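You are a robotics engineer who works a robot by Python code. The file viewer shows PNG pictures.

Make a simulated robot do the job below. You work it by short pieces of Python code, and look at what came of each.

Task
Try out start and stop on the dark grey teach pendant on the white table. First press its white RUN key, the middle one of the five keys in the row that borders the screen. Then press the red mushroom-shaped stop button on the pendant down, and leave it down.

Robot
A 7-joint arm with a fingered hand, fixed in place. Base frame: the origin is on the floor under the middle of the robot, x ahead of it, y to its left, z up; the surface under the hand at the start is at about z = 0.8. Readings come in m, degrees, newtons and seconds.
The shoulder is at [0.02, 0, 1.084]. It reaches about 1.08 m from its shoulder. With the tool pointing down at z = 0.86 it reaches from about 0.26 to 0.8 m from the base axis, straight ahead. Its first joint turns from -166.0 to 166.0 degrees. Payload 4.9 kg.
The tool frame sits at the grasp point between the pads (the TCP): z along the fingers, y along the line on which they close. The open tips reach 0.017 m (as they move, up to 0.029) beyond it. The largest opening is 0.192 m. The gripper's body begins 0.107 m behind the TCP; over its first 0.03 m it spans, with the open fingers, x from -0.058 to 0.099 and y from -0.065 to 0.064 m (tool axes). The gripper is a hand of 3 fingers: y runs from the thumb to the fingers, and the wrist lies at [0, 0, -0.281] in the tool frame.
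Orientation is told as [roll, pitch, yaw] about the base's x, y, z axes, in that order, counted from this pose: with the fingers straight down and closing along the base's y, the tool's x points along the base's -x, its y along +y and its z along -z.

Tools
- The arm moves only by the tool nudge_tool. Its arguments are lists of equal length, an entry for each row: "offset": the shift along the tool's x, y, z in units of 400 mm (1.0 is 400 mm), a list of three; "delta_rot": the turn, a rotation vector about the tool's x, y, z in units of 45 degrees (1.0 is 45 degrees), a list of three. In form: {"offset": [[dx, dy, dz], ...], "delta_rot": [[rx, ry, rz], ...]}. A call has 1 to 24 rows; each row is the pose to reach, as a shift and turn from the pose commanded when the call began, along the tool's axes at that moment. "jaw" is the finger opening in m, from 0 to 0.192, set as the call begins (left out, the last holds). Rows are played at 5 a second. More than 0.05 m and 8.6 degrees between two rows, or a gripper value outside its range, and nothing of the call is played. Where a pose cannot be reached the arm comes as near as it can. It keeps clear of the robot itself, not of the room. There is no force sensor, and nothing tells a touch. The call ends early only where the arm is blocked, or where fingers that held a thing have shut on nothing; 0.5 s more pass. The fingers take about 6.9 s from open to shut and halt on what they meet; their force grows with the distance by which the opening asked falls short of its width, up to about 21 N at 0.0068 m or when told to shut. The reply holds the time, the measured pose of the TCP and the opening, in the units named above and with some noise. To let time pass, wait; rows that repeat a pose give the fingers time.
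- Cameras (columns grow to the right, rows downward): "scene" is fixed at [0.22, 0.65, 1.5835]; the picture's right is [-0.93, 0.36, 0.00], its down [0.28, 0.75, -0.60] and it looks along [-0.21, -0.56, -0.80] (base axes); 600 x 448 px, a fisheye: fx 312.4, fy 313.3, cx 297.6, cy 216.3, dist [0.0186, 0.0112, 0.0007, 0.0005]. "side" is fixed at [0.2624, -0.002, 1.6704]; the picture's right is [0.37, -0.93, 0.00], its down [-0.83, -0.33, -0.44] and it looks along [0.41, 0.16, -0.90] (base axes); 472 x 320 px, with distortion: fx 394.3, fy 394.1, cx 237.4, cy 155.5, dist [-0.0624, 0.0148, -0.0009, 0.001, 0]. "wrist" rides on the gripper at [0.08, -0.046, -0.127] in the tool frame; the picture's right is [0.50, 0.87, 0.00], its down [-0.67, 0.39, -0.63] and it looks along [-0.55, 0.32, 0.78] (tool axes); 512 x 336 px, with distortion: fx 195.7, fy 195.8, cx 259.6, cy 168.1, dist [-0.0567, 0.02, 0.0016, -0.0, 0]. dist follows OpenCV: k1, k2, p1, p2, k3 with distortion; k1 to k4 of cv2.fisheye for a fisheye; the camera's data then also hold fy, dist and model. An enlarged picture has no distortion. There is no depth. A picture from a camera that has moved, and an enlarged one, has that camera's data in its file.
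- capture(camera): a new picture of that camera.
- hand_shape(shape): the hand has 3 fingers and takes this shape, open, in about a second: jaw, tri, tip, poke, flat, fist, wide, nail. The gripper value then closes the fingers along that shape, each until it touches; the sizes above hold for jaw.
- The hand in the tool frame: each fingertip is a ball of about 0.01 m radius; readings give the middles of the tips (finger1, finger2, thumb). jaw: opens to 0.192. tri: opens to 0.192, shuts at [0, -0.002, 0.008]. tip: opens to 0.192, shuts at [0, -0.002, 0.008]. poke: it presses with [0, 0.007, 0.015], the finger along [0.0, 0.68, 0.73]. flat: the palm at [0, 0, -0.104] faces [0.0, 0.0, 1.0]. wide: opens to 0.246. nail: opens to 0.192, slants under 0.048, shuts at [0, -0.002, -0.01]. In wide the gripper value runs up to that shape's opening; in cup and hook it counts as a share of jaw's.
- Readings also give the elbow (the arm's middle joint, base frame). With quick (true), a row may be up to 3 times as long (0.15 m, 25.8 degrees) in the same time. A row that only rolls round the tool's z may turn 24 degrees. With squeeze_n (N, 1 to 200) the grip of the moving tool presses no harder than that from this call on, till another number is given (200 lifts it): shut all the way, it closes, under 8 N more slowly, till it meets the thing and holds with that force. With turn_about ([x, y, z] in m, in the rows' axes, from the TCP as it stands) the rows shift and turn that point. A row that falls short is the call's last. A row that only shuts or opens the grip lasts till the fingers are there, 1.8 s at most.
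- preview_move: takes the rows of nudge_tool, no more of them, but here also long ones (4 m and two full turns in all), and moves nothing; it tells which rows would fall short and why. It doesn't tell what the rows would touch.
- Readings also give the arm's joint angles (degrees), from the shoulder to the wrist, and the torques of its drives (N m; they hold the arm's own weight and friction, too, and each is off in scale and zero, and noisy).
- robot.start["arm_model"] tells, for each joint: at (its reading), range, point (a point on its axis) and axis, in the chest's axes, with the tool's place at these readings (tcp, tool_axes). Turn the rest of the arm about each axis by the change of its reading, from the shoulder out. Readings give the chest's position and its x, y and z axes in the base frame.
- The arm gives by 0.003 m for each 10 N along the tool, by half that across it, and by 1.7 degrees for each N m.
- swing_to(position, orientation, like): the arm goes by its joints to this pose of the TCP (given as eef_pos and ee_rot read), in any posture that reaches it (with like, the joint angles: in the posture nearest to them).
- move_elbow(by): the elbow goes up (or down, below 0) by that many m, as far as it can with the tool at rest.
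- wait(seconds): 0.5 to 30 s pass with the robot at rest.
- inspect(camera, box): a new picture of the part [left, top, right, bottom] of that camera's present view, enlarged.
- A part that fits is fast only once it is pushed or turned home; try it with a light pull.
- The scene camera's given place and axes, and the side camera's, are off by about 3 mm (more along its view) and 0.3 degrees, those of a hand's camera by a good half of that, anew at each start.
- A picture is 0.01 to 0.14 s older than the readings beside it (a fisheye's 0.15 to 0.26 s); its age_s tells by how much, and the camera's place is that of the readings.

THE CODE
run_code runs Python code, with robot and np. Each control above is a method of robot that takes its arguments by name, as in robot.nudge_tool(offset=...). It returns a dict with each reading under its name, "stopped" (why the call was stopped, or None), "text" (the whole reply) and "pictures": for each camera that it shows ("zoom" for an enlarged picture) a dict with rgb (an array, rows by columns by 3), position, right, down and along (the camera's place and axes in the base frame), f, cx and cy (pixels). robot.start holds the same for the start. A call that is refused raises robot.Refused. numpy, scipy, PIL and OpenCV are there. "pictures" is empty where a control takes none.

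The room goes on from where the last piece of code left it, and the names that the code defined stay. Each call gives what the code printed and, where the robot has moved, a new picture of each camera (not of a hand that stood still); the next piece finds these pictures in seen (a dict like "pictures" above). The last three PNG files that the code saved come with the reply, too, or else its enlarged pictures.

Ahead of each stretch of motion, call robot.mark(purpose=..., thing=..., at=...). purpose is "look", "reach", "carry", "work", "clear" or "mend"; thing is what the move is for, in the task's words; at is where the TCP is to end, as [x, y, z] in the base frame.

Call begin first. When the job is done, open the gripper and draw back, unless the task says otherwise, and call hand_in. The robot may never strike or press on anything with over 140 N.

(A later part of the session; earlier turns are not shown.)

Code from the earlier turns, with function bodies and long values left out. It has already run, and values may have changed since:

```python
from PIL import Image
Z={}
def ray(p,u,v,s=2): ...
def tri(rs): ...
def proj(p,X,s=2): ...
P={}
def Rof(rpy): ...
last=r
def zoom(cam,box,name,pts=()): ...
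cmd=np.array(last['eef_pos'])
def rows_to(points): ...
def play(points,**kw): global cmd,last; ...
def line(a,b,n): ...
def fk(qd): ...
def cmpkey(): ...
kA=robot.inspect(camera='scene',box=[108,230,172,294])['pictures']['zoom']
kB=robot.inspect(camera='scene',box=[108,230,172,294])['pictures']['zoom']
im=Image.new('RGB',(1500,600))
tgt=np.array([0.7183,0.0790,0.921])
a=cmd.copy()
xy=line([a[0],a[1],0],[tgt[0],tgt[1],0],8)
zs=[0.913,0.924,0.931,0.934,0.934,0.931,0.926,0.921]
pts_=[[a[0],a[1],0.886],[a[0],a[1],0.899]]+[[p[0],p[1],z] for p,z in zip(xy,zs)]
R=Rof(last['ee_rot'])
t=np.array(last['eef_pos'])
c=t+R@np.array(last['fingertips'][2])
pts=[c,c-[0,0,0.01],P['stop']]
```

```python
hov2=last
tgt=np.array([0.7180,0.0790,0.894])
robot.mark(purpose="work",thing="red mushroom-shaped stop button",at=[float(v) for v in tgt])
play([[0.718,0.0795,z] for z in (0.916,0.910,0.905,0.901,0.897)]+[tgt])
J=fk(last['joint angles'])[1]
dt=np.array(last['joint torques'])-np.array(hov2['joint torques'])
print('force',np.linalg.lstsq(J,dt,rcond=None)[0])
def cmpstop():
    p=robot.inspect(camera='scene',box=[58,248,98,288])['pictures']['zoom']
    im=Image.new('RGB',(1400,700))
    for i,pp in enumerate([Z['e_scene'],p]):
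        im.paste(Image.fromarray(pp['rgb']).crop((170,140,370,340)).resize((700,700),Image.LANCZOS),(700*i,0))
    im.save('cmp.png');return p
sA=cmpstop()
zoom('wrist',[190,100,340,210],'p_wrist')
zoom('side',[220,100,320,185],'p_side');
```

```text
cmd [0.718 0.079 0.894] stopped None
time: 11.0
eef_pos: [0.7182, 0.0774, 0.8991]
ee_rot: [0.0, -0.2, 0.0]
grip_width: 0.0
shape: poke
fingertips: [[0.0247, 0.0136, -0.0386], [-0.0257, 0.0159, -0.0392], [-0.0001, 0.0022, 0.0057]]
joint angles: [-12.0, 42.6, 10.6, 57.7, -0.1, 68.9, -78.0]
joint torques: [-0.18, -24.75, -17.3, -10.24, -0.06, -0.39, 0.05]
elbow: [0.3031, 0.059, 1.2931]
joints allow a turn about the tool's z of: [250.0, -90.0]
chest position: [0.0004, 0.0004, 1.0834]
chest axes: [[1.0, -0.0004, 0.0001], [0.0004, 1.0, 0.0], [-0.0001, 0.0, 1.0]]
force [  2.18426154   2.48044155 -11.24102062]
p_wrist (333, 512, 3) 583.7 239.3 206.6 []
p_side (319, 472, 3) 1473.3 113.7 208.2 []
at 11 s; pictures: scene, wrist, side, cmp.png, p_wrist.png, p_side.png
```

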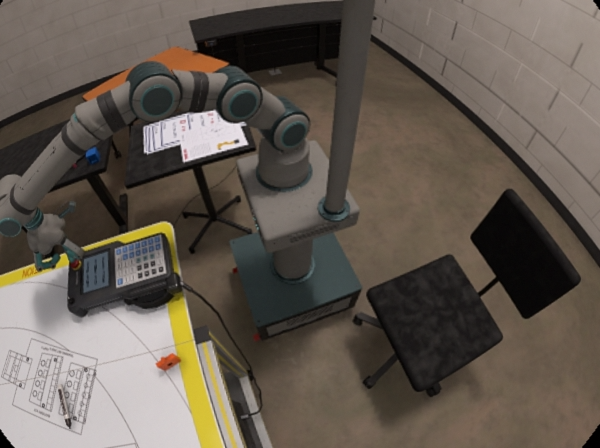

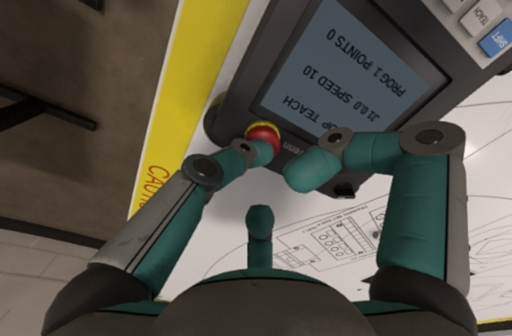

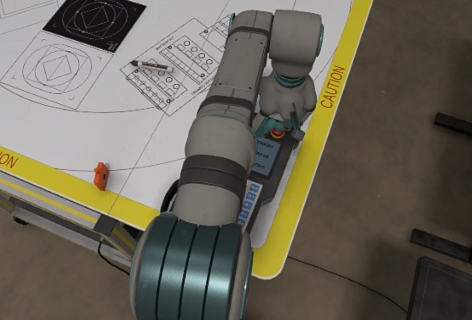

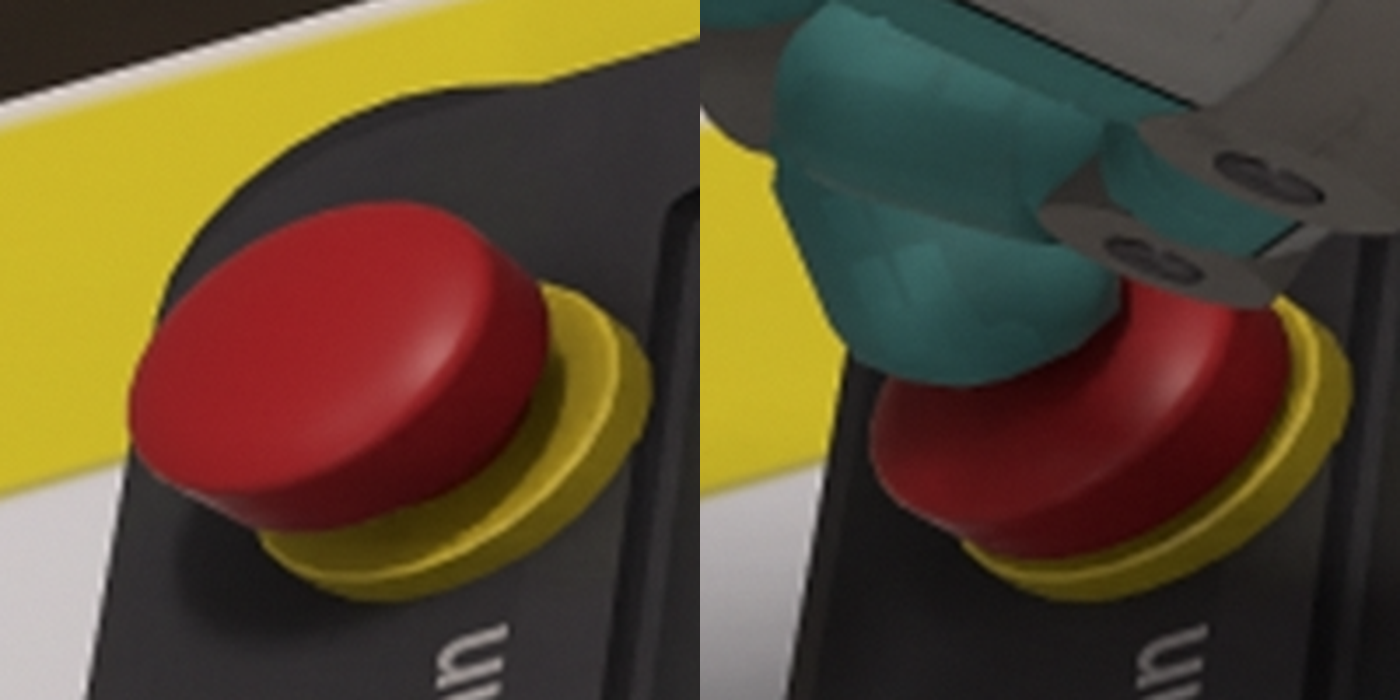

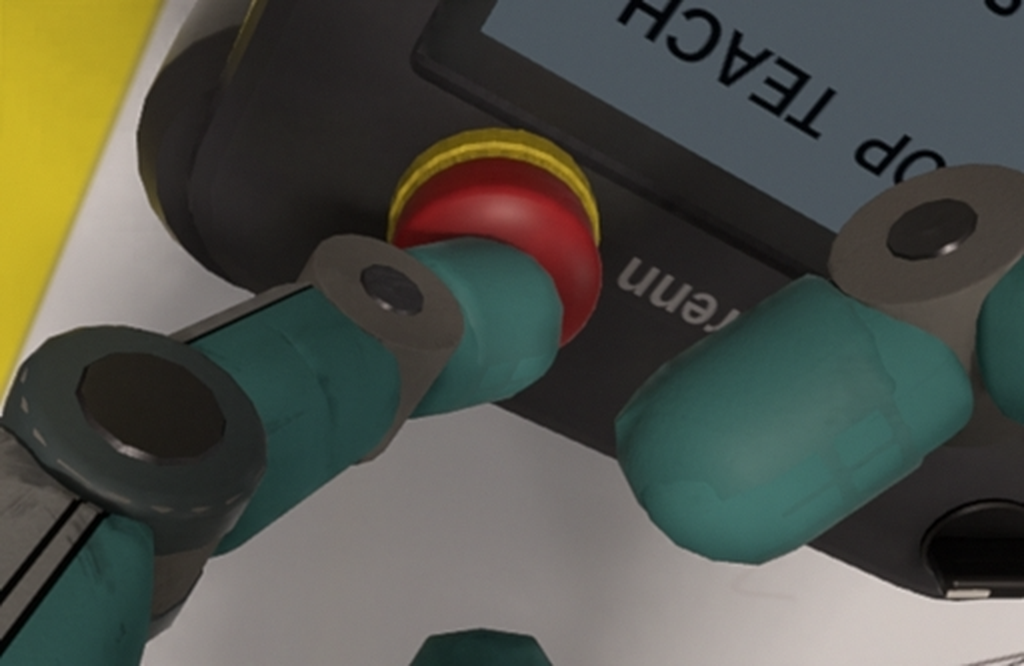

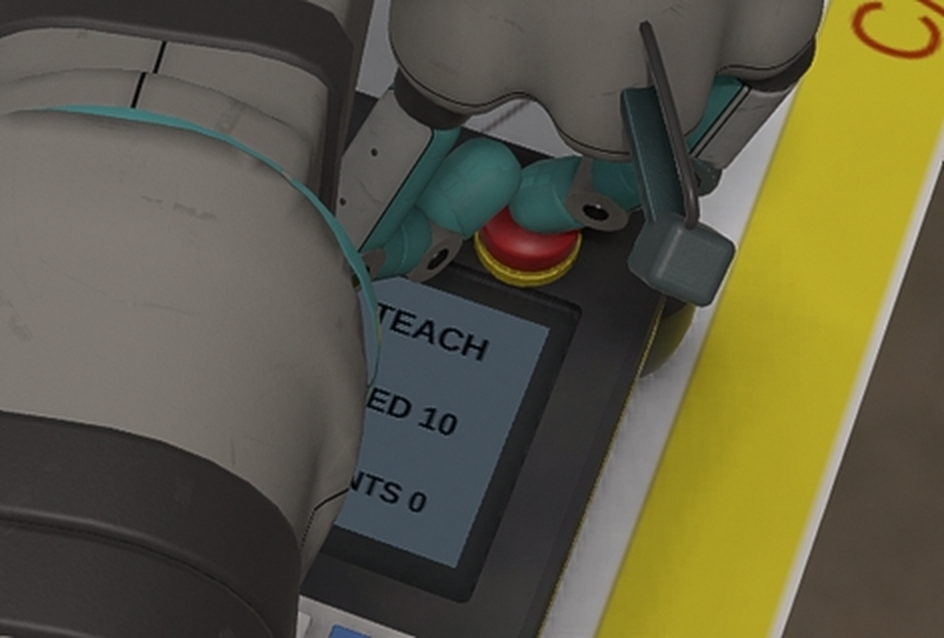

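```python
tgt=np.array([0.68,0.095,1.04])
robot.mark(purpose="clear",thing="red mushroom-shaped stop button",at=[float(v) for v in tgt])
a=cmd.copy()
zs=[0.902,0.916,0.938,0.966,0.994,1.018,1.033,1.04]
ks=[0,0,0.06,0.25,0.52,0.78,0.94,1]
play([[a[0]+(tgt[0]-a[0])*k,a[1]+(tgt[1]-a[1])*k,z] for k,z in zip(ks,zs)])
sB=cmpstop()
zoom('scene',[55,215,195,325],'f_scene');
```

```text
cmd [0.68  0.095 1.04 ] stopped None
time: 13.1
eef_pos: [0.6782, 0.0936, 1.0398]
ee_rot: [-0.1, 0.0, 0.0]
grip_width: 0.0
shape: poke
fingertips: [[0.0247, 0.0136, -0.0386], [-0.0257, 0.0159, -0.0392], [0.0006, -0.0001, 0.0081]]
joint angles: [-14.1, 31.8, 7.2, 60.7, 0.0, 80.2, -75.9]
joint torques: [1.65, -28.12, -22.12, -14.33, -1.06, 0.15, -0.01]
elbow: [0.253, 0.0608, 1.351]
joints allow a turn about the tool's z of: [240.0, -90.0]
chest position: [0.0006, 0.0005, 1.0834]
chest axes: [[1.0, -0.0004, -0.0001], [0.0004, 1.0, -0.0001], [0.0001, 0.0001, 1.0]]
f_scene (600, 600, 3) 898.3 905.2 99.8 []
at 13 s; pictures: scene, wrist, side, cmp.png, f_scene.png
```

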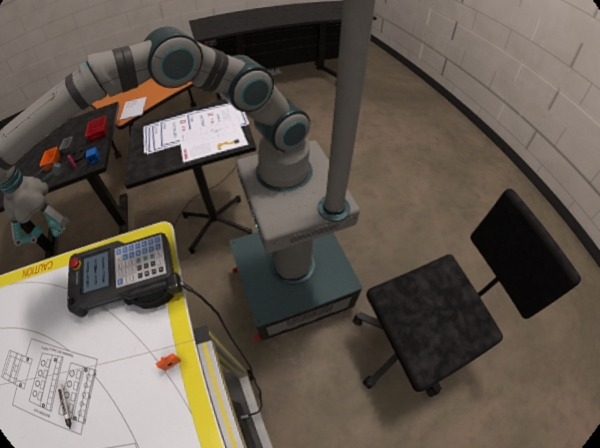

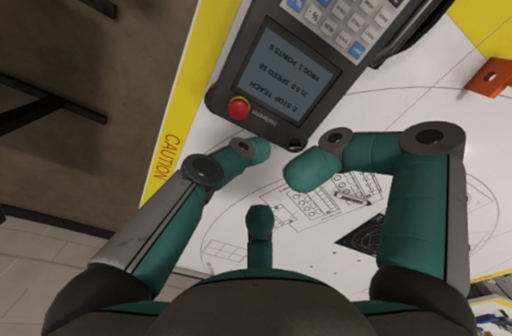

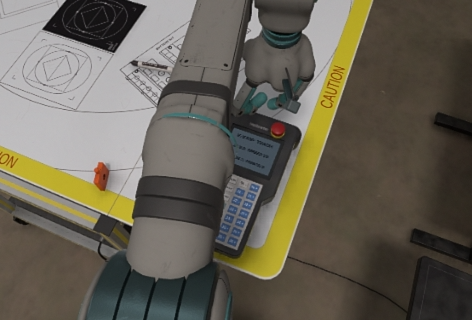

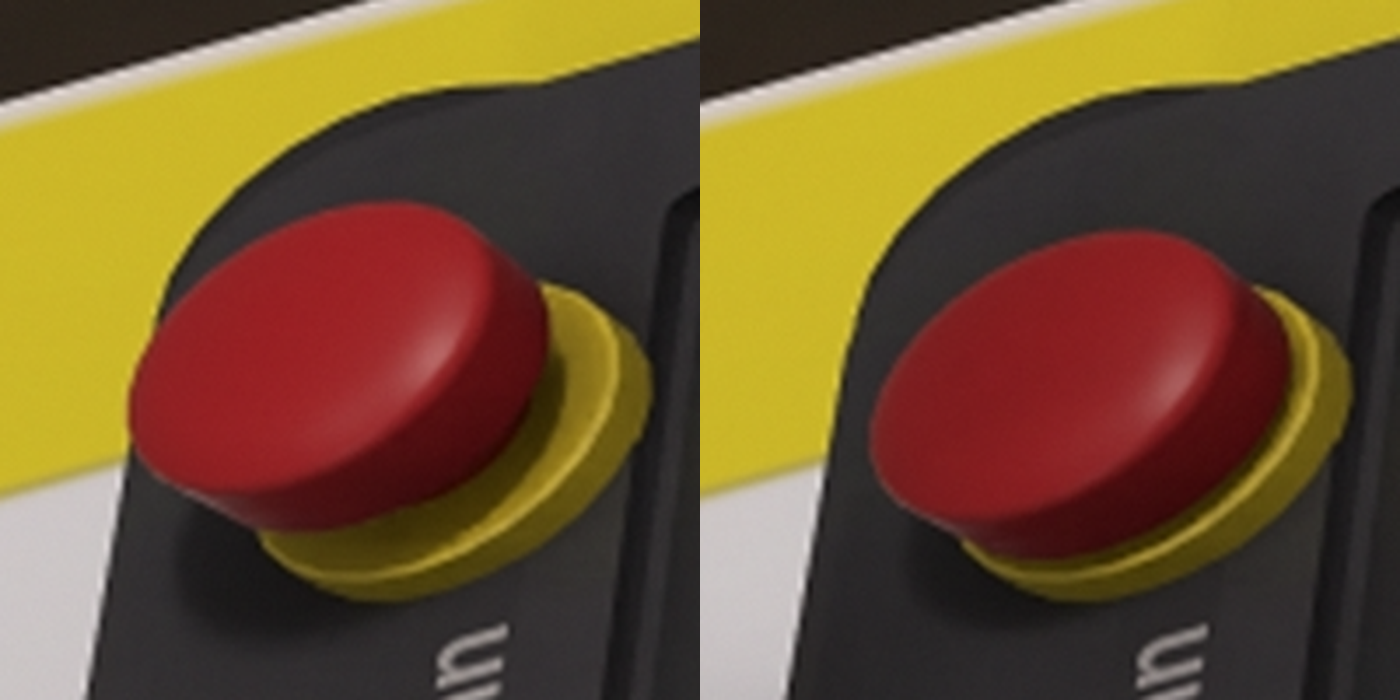

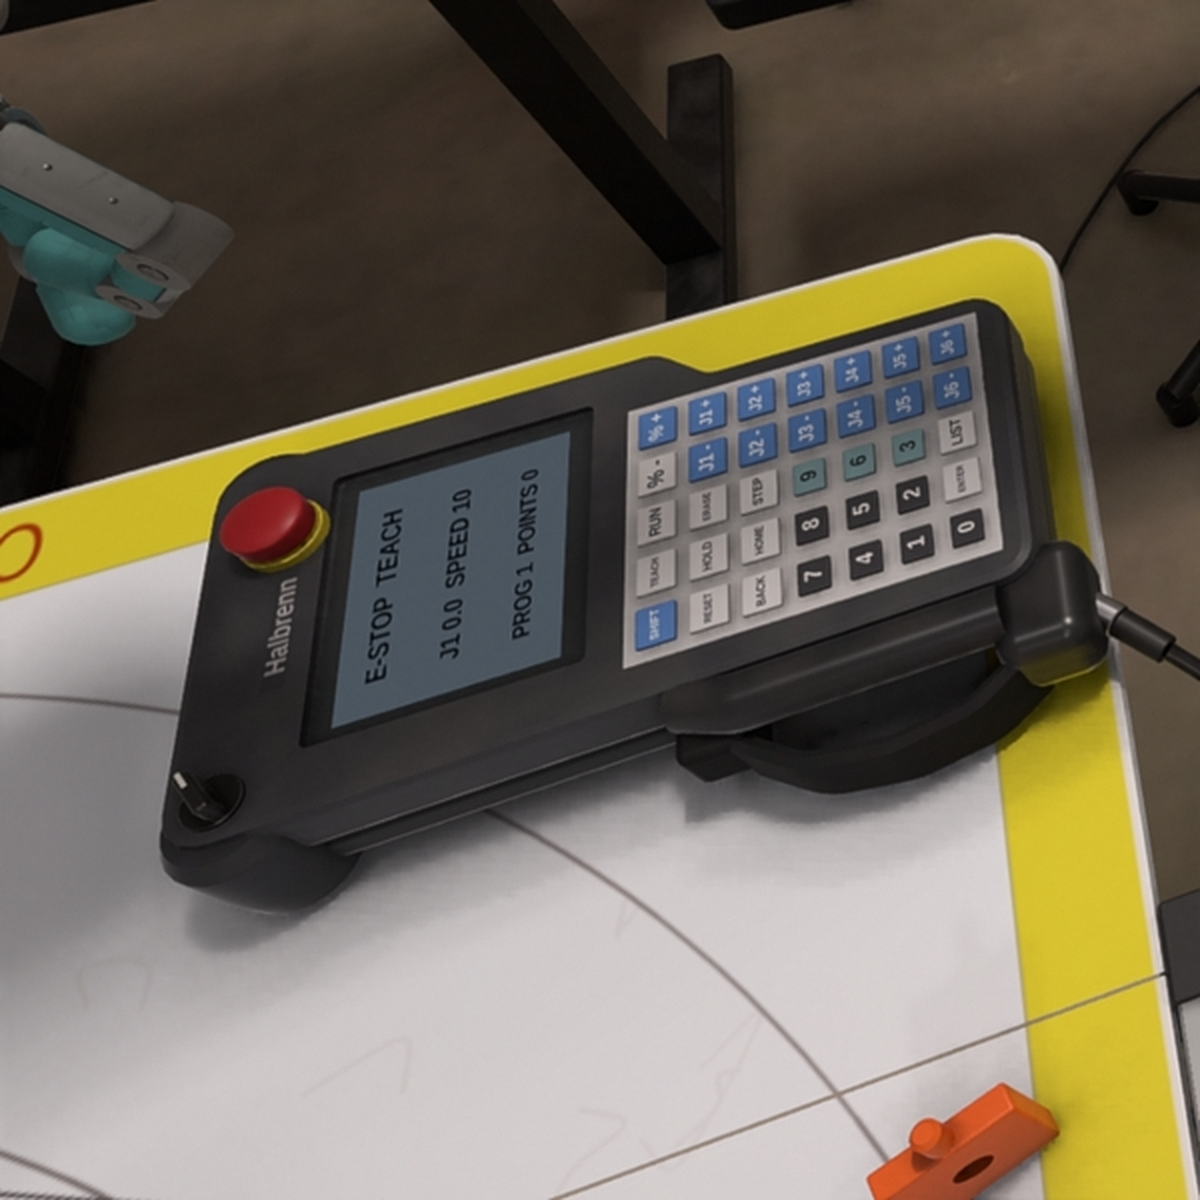

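```python
robot.mark(purpose="clear",thing="teach pendant",at=[float(v) for v in cmd])
print(robot.hand_shape(shape='jaw')['text'])
zoom('scene',[55,215,195,325],'f_scene');
```

```text
time: 14.0
eef_pos: [0.6783, 0.0936, 1.0398]
ee_rot: [-0.1, 0.0, 0.0]
grip_width: 0.1896
shape: jaw
fingertips: [[0.0879, 0.0505, 0.0088], [-0.0869, 0.0513, 0.0088], [-0.0001, -0.104, 0.0094]]
joint angles: [-14.1, 31.9, 7.2, 60.7, 0.0, 80.3, -75.9]
joint torques: [1.16, -28.64, -21.72, -14.12, -1.23, 0.1, 0.06]
elbow: [0.253, 0.0608, 1.351]
chest position: [0.0006, 0.0005, 1.0834]
chest axes: [[1.0, -0.0004, -0.0001], [0.0004, 1.0, -0.0001], [0.0001, 0.0001, 1.0]]
f_scene (600, 600, 3) 898.3 905.2 99.8 []
at 14 s; pictures: scene, wrist, side, f_scene.png
```

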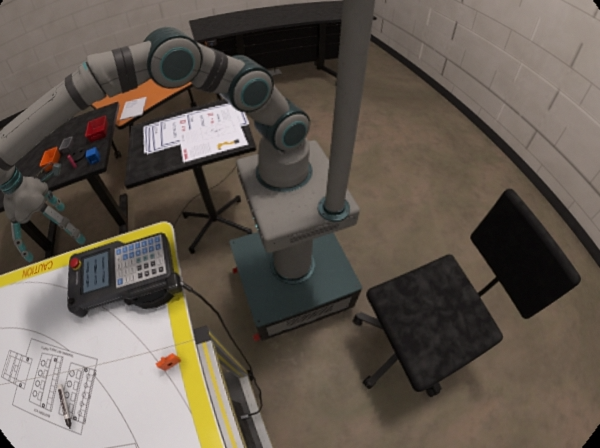

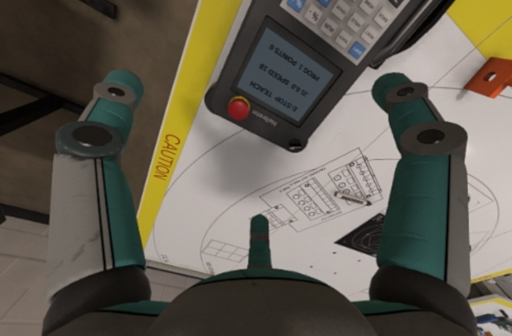

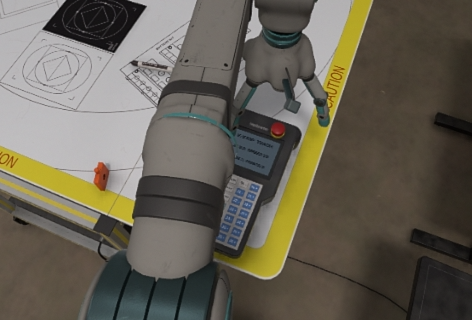

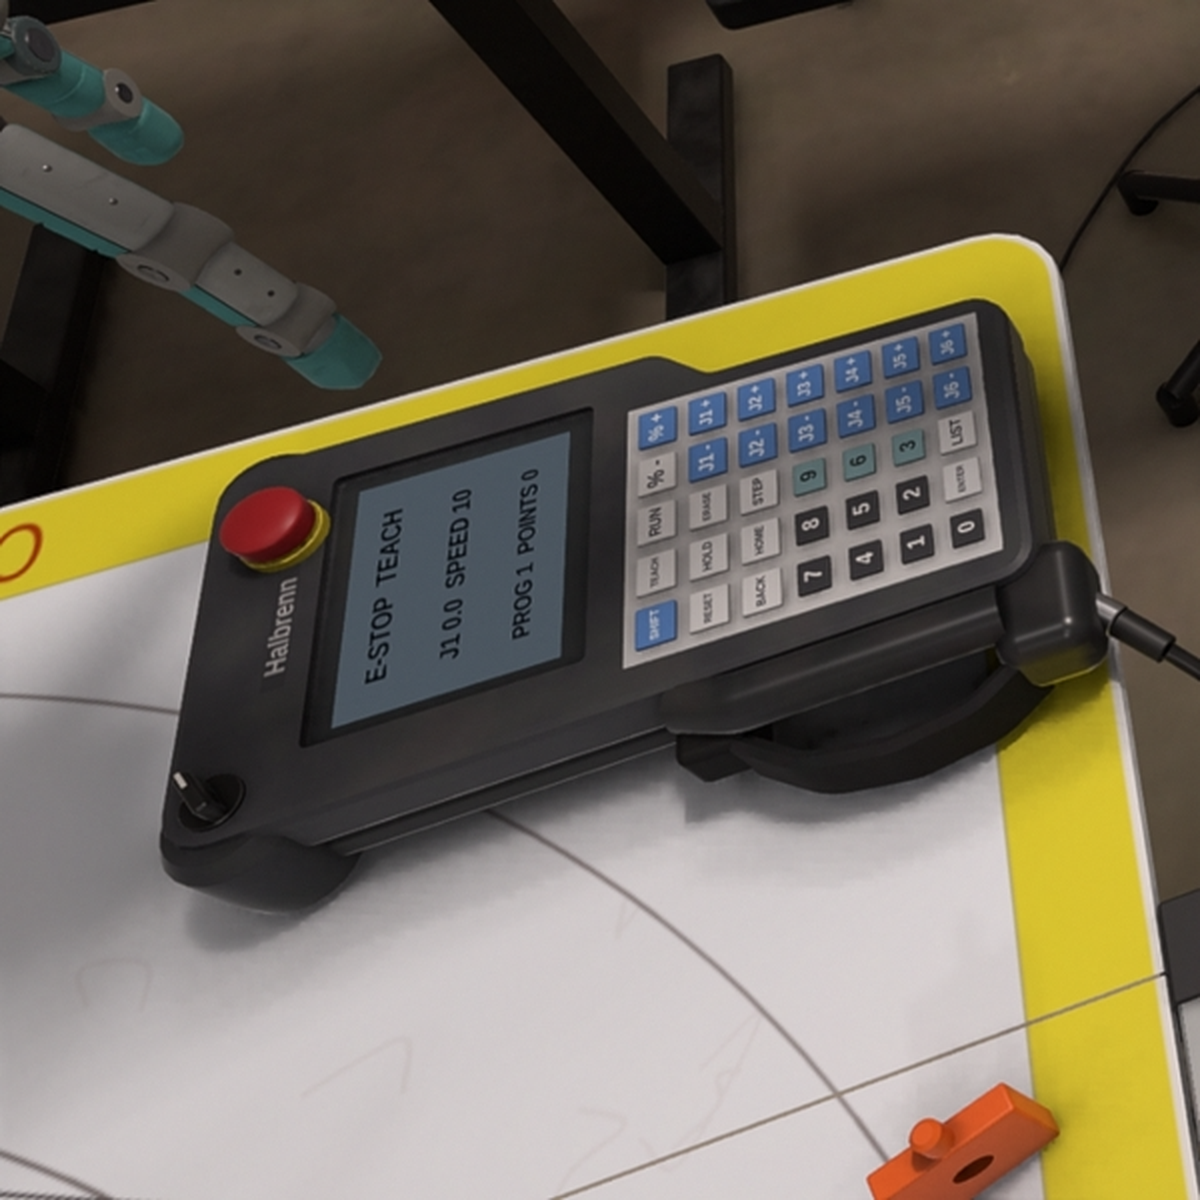

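Request:
hand_in()

```text
Handed in.
```

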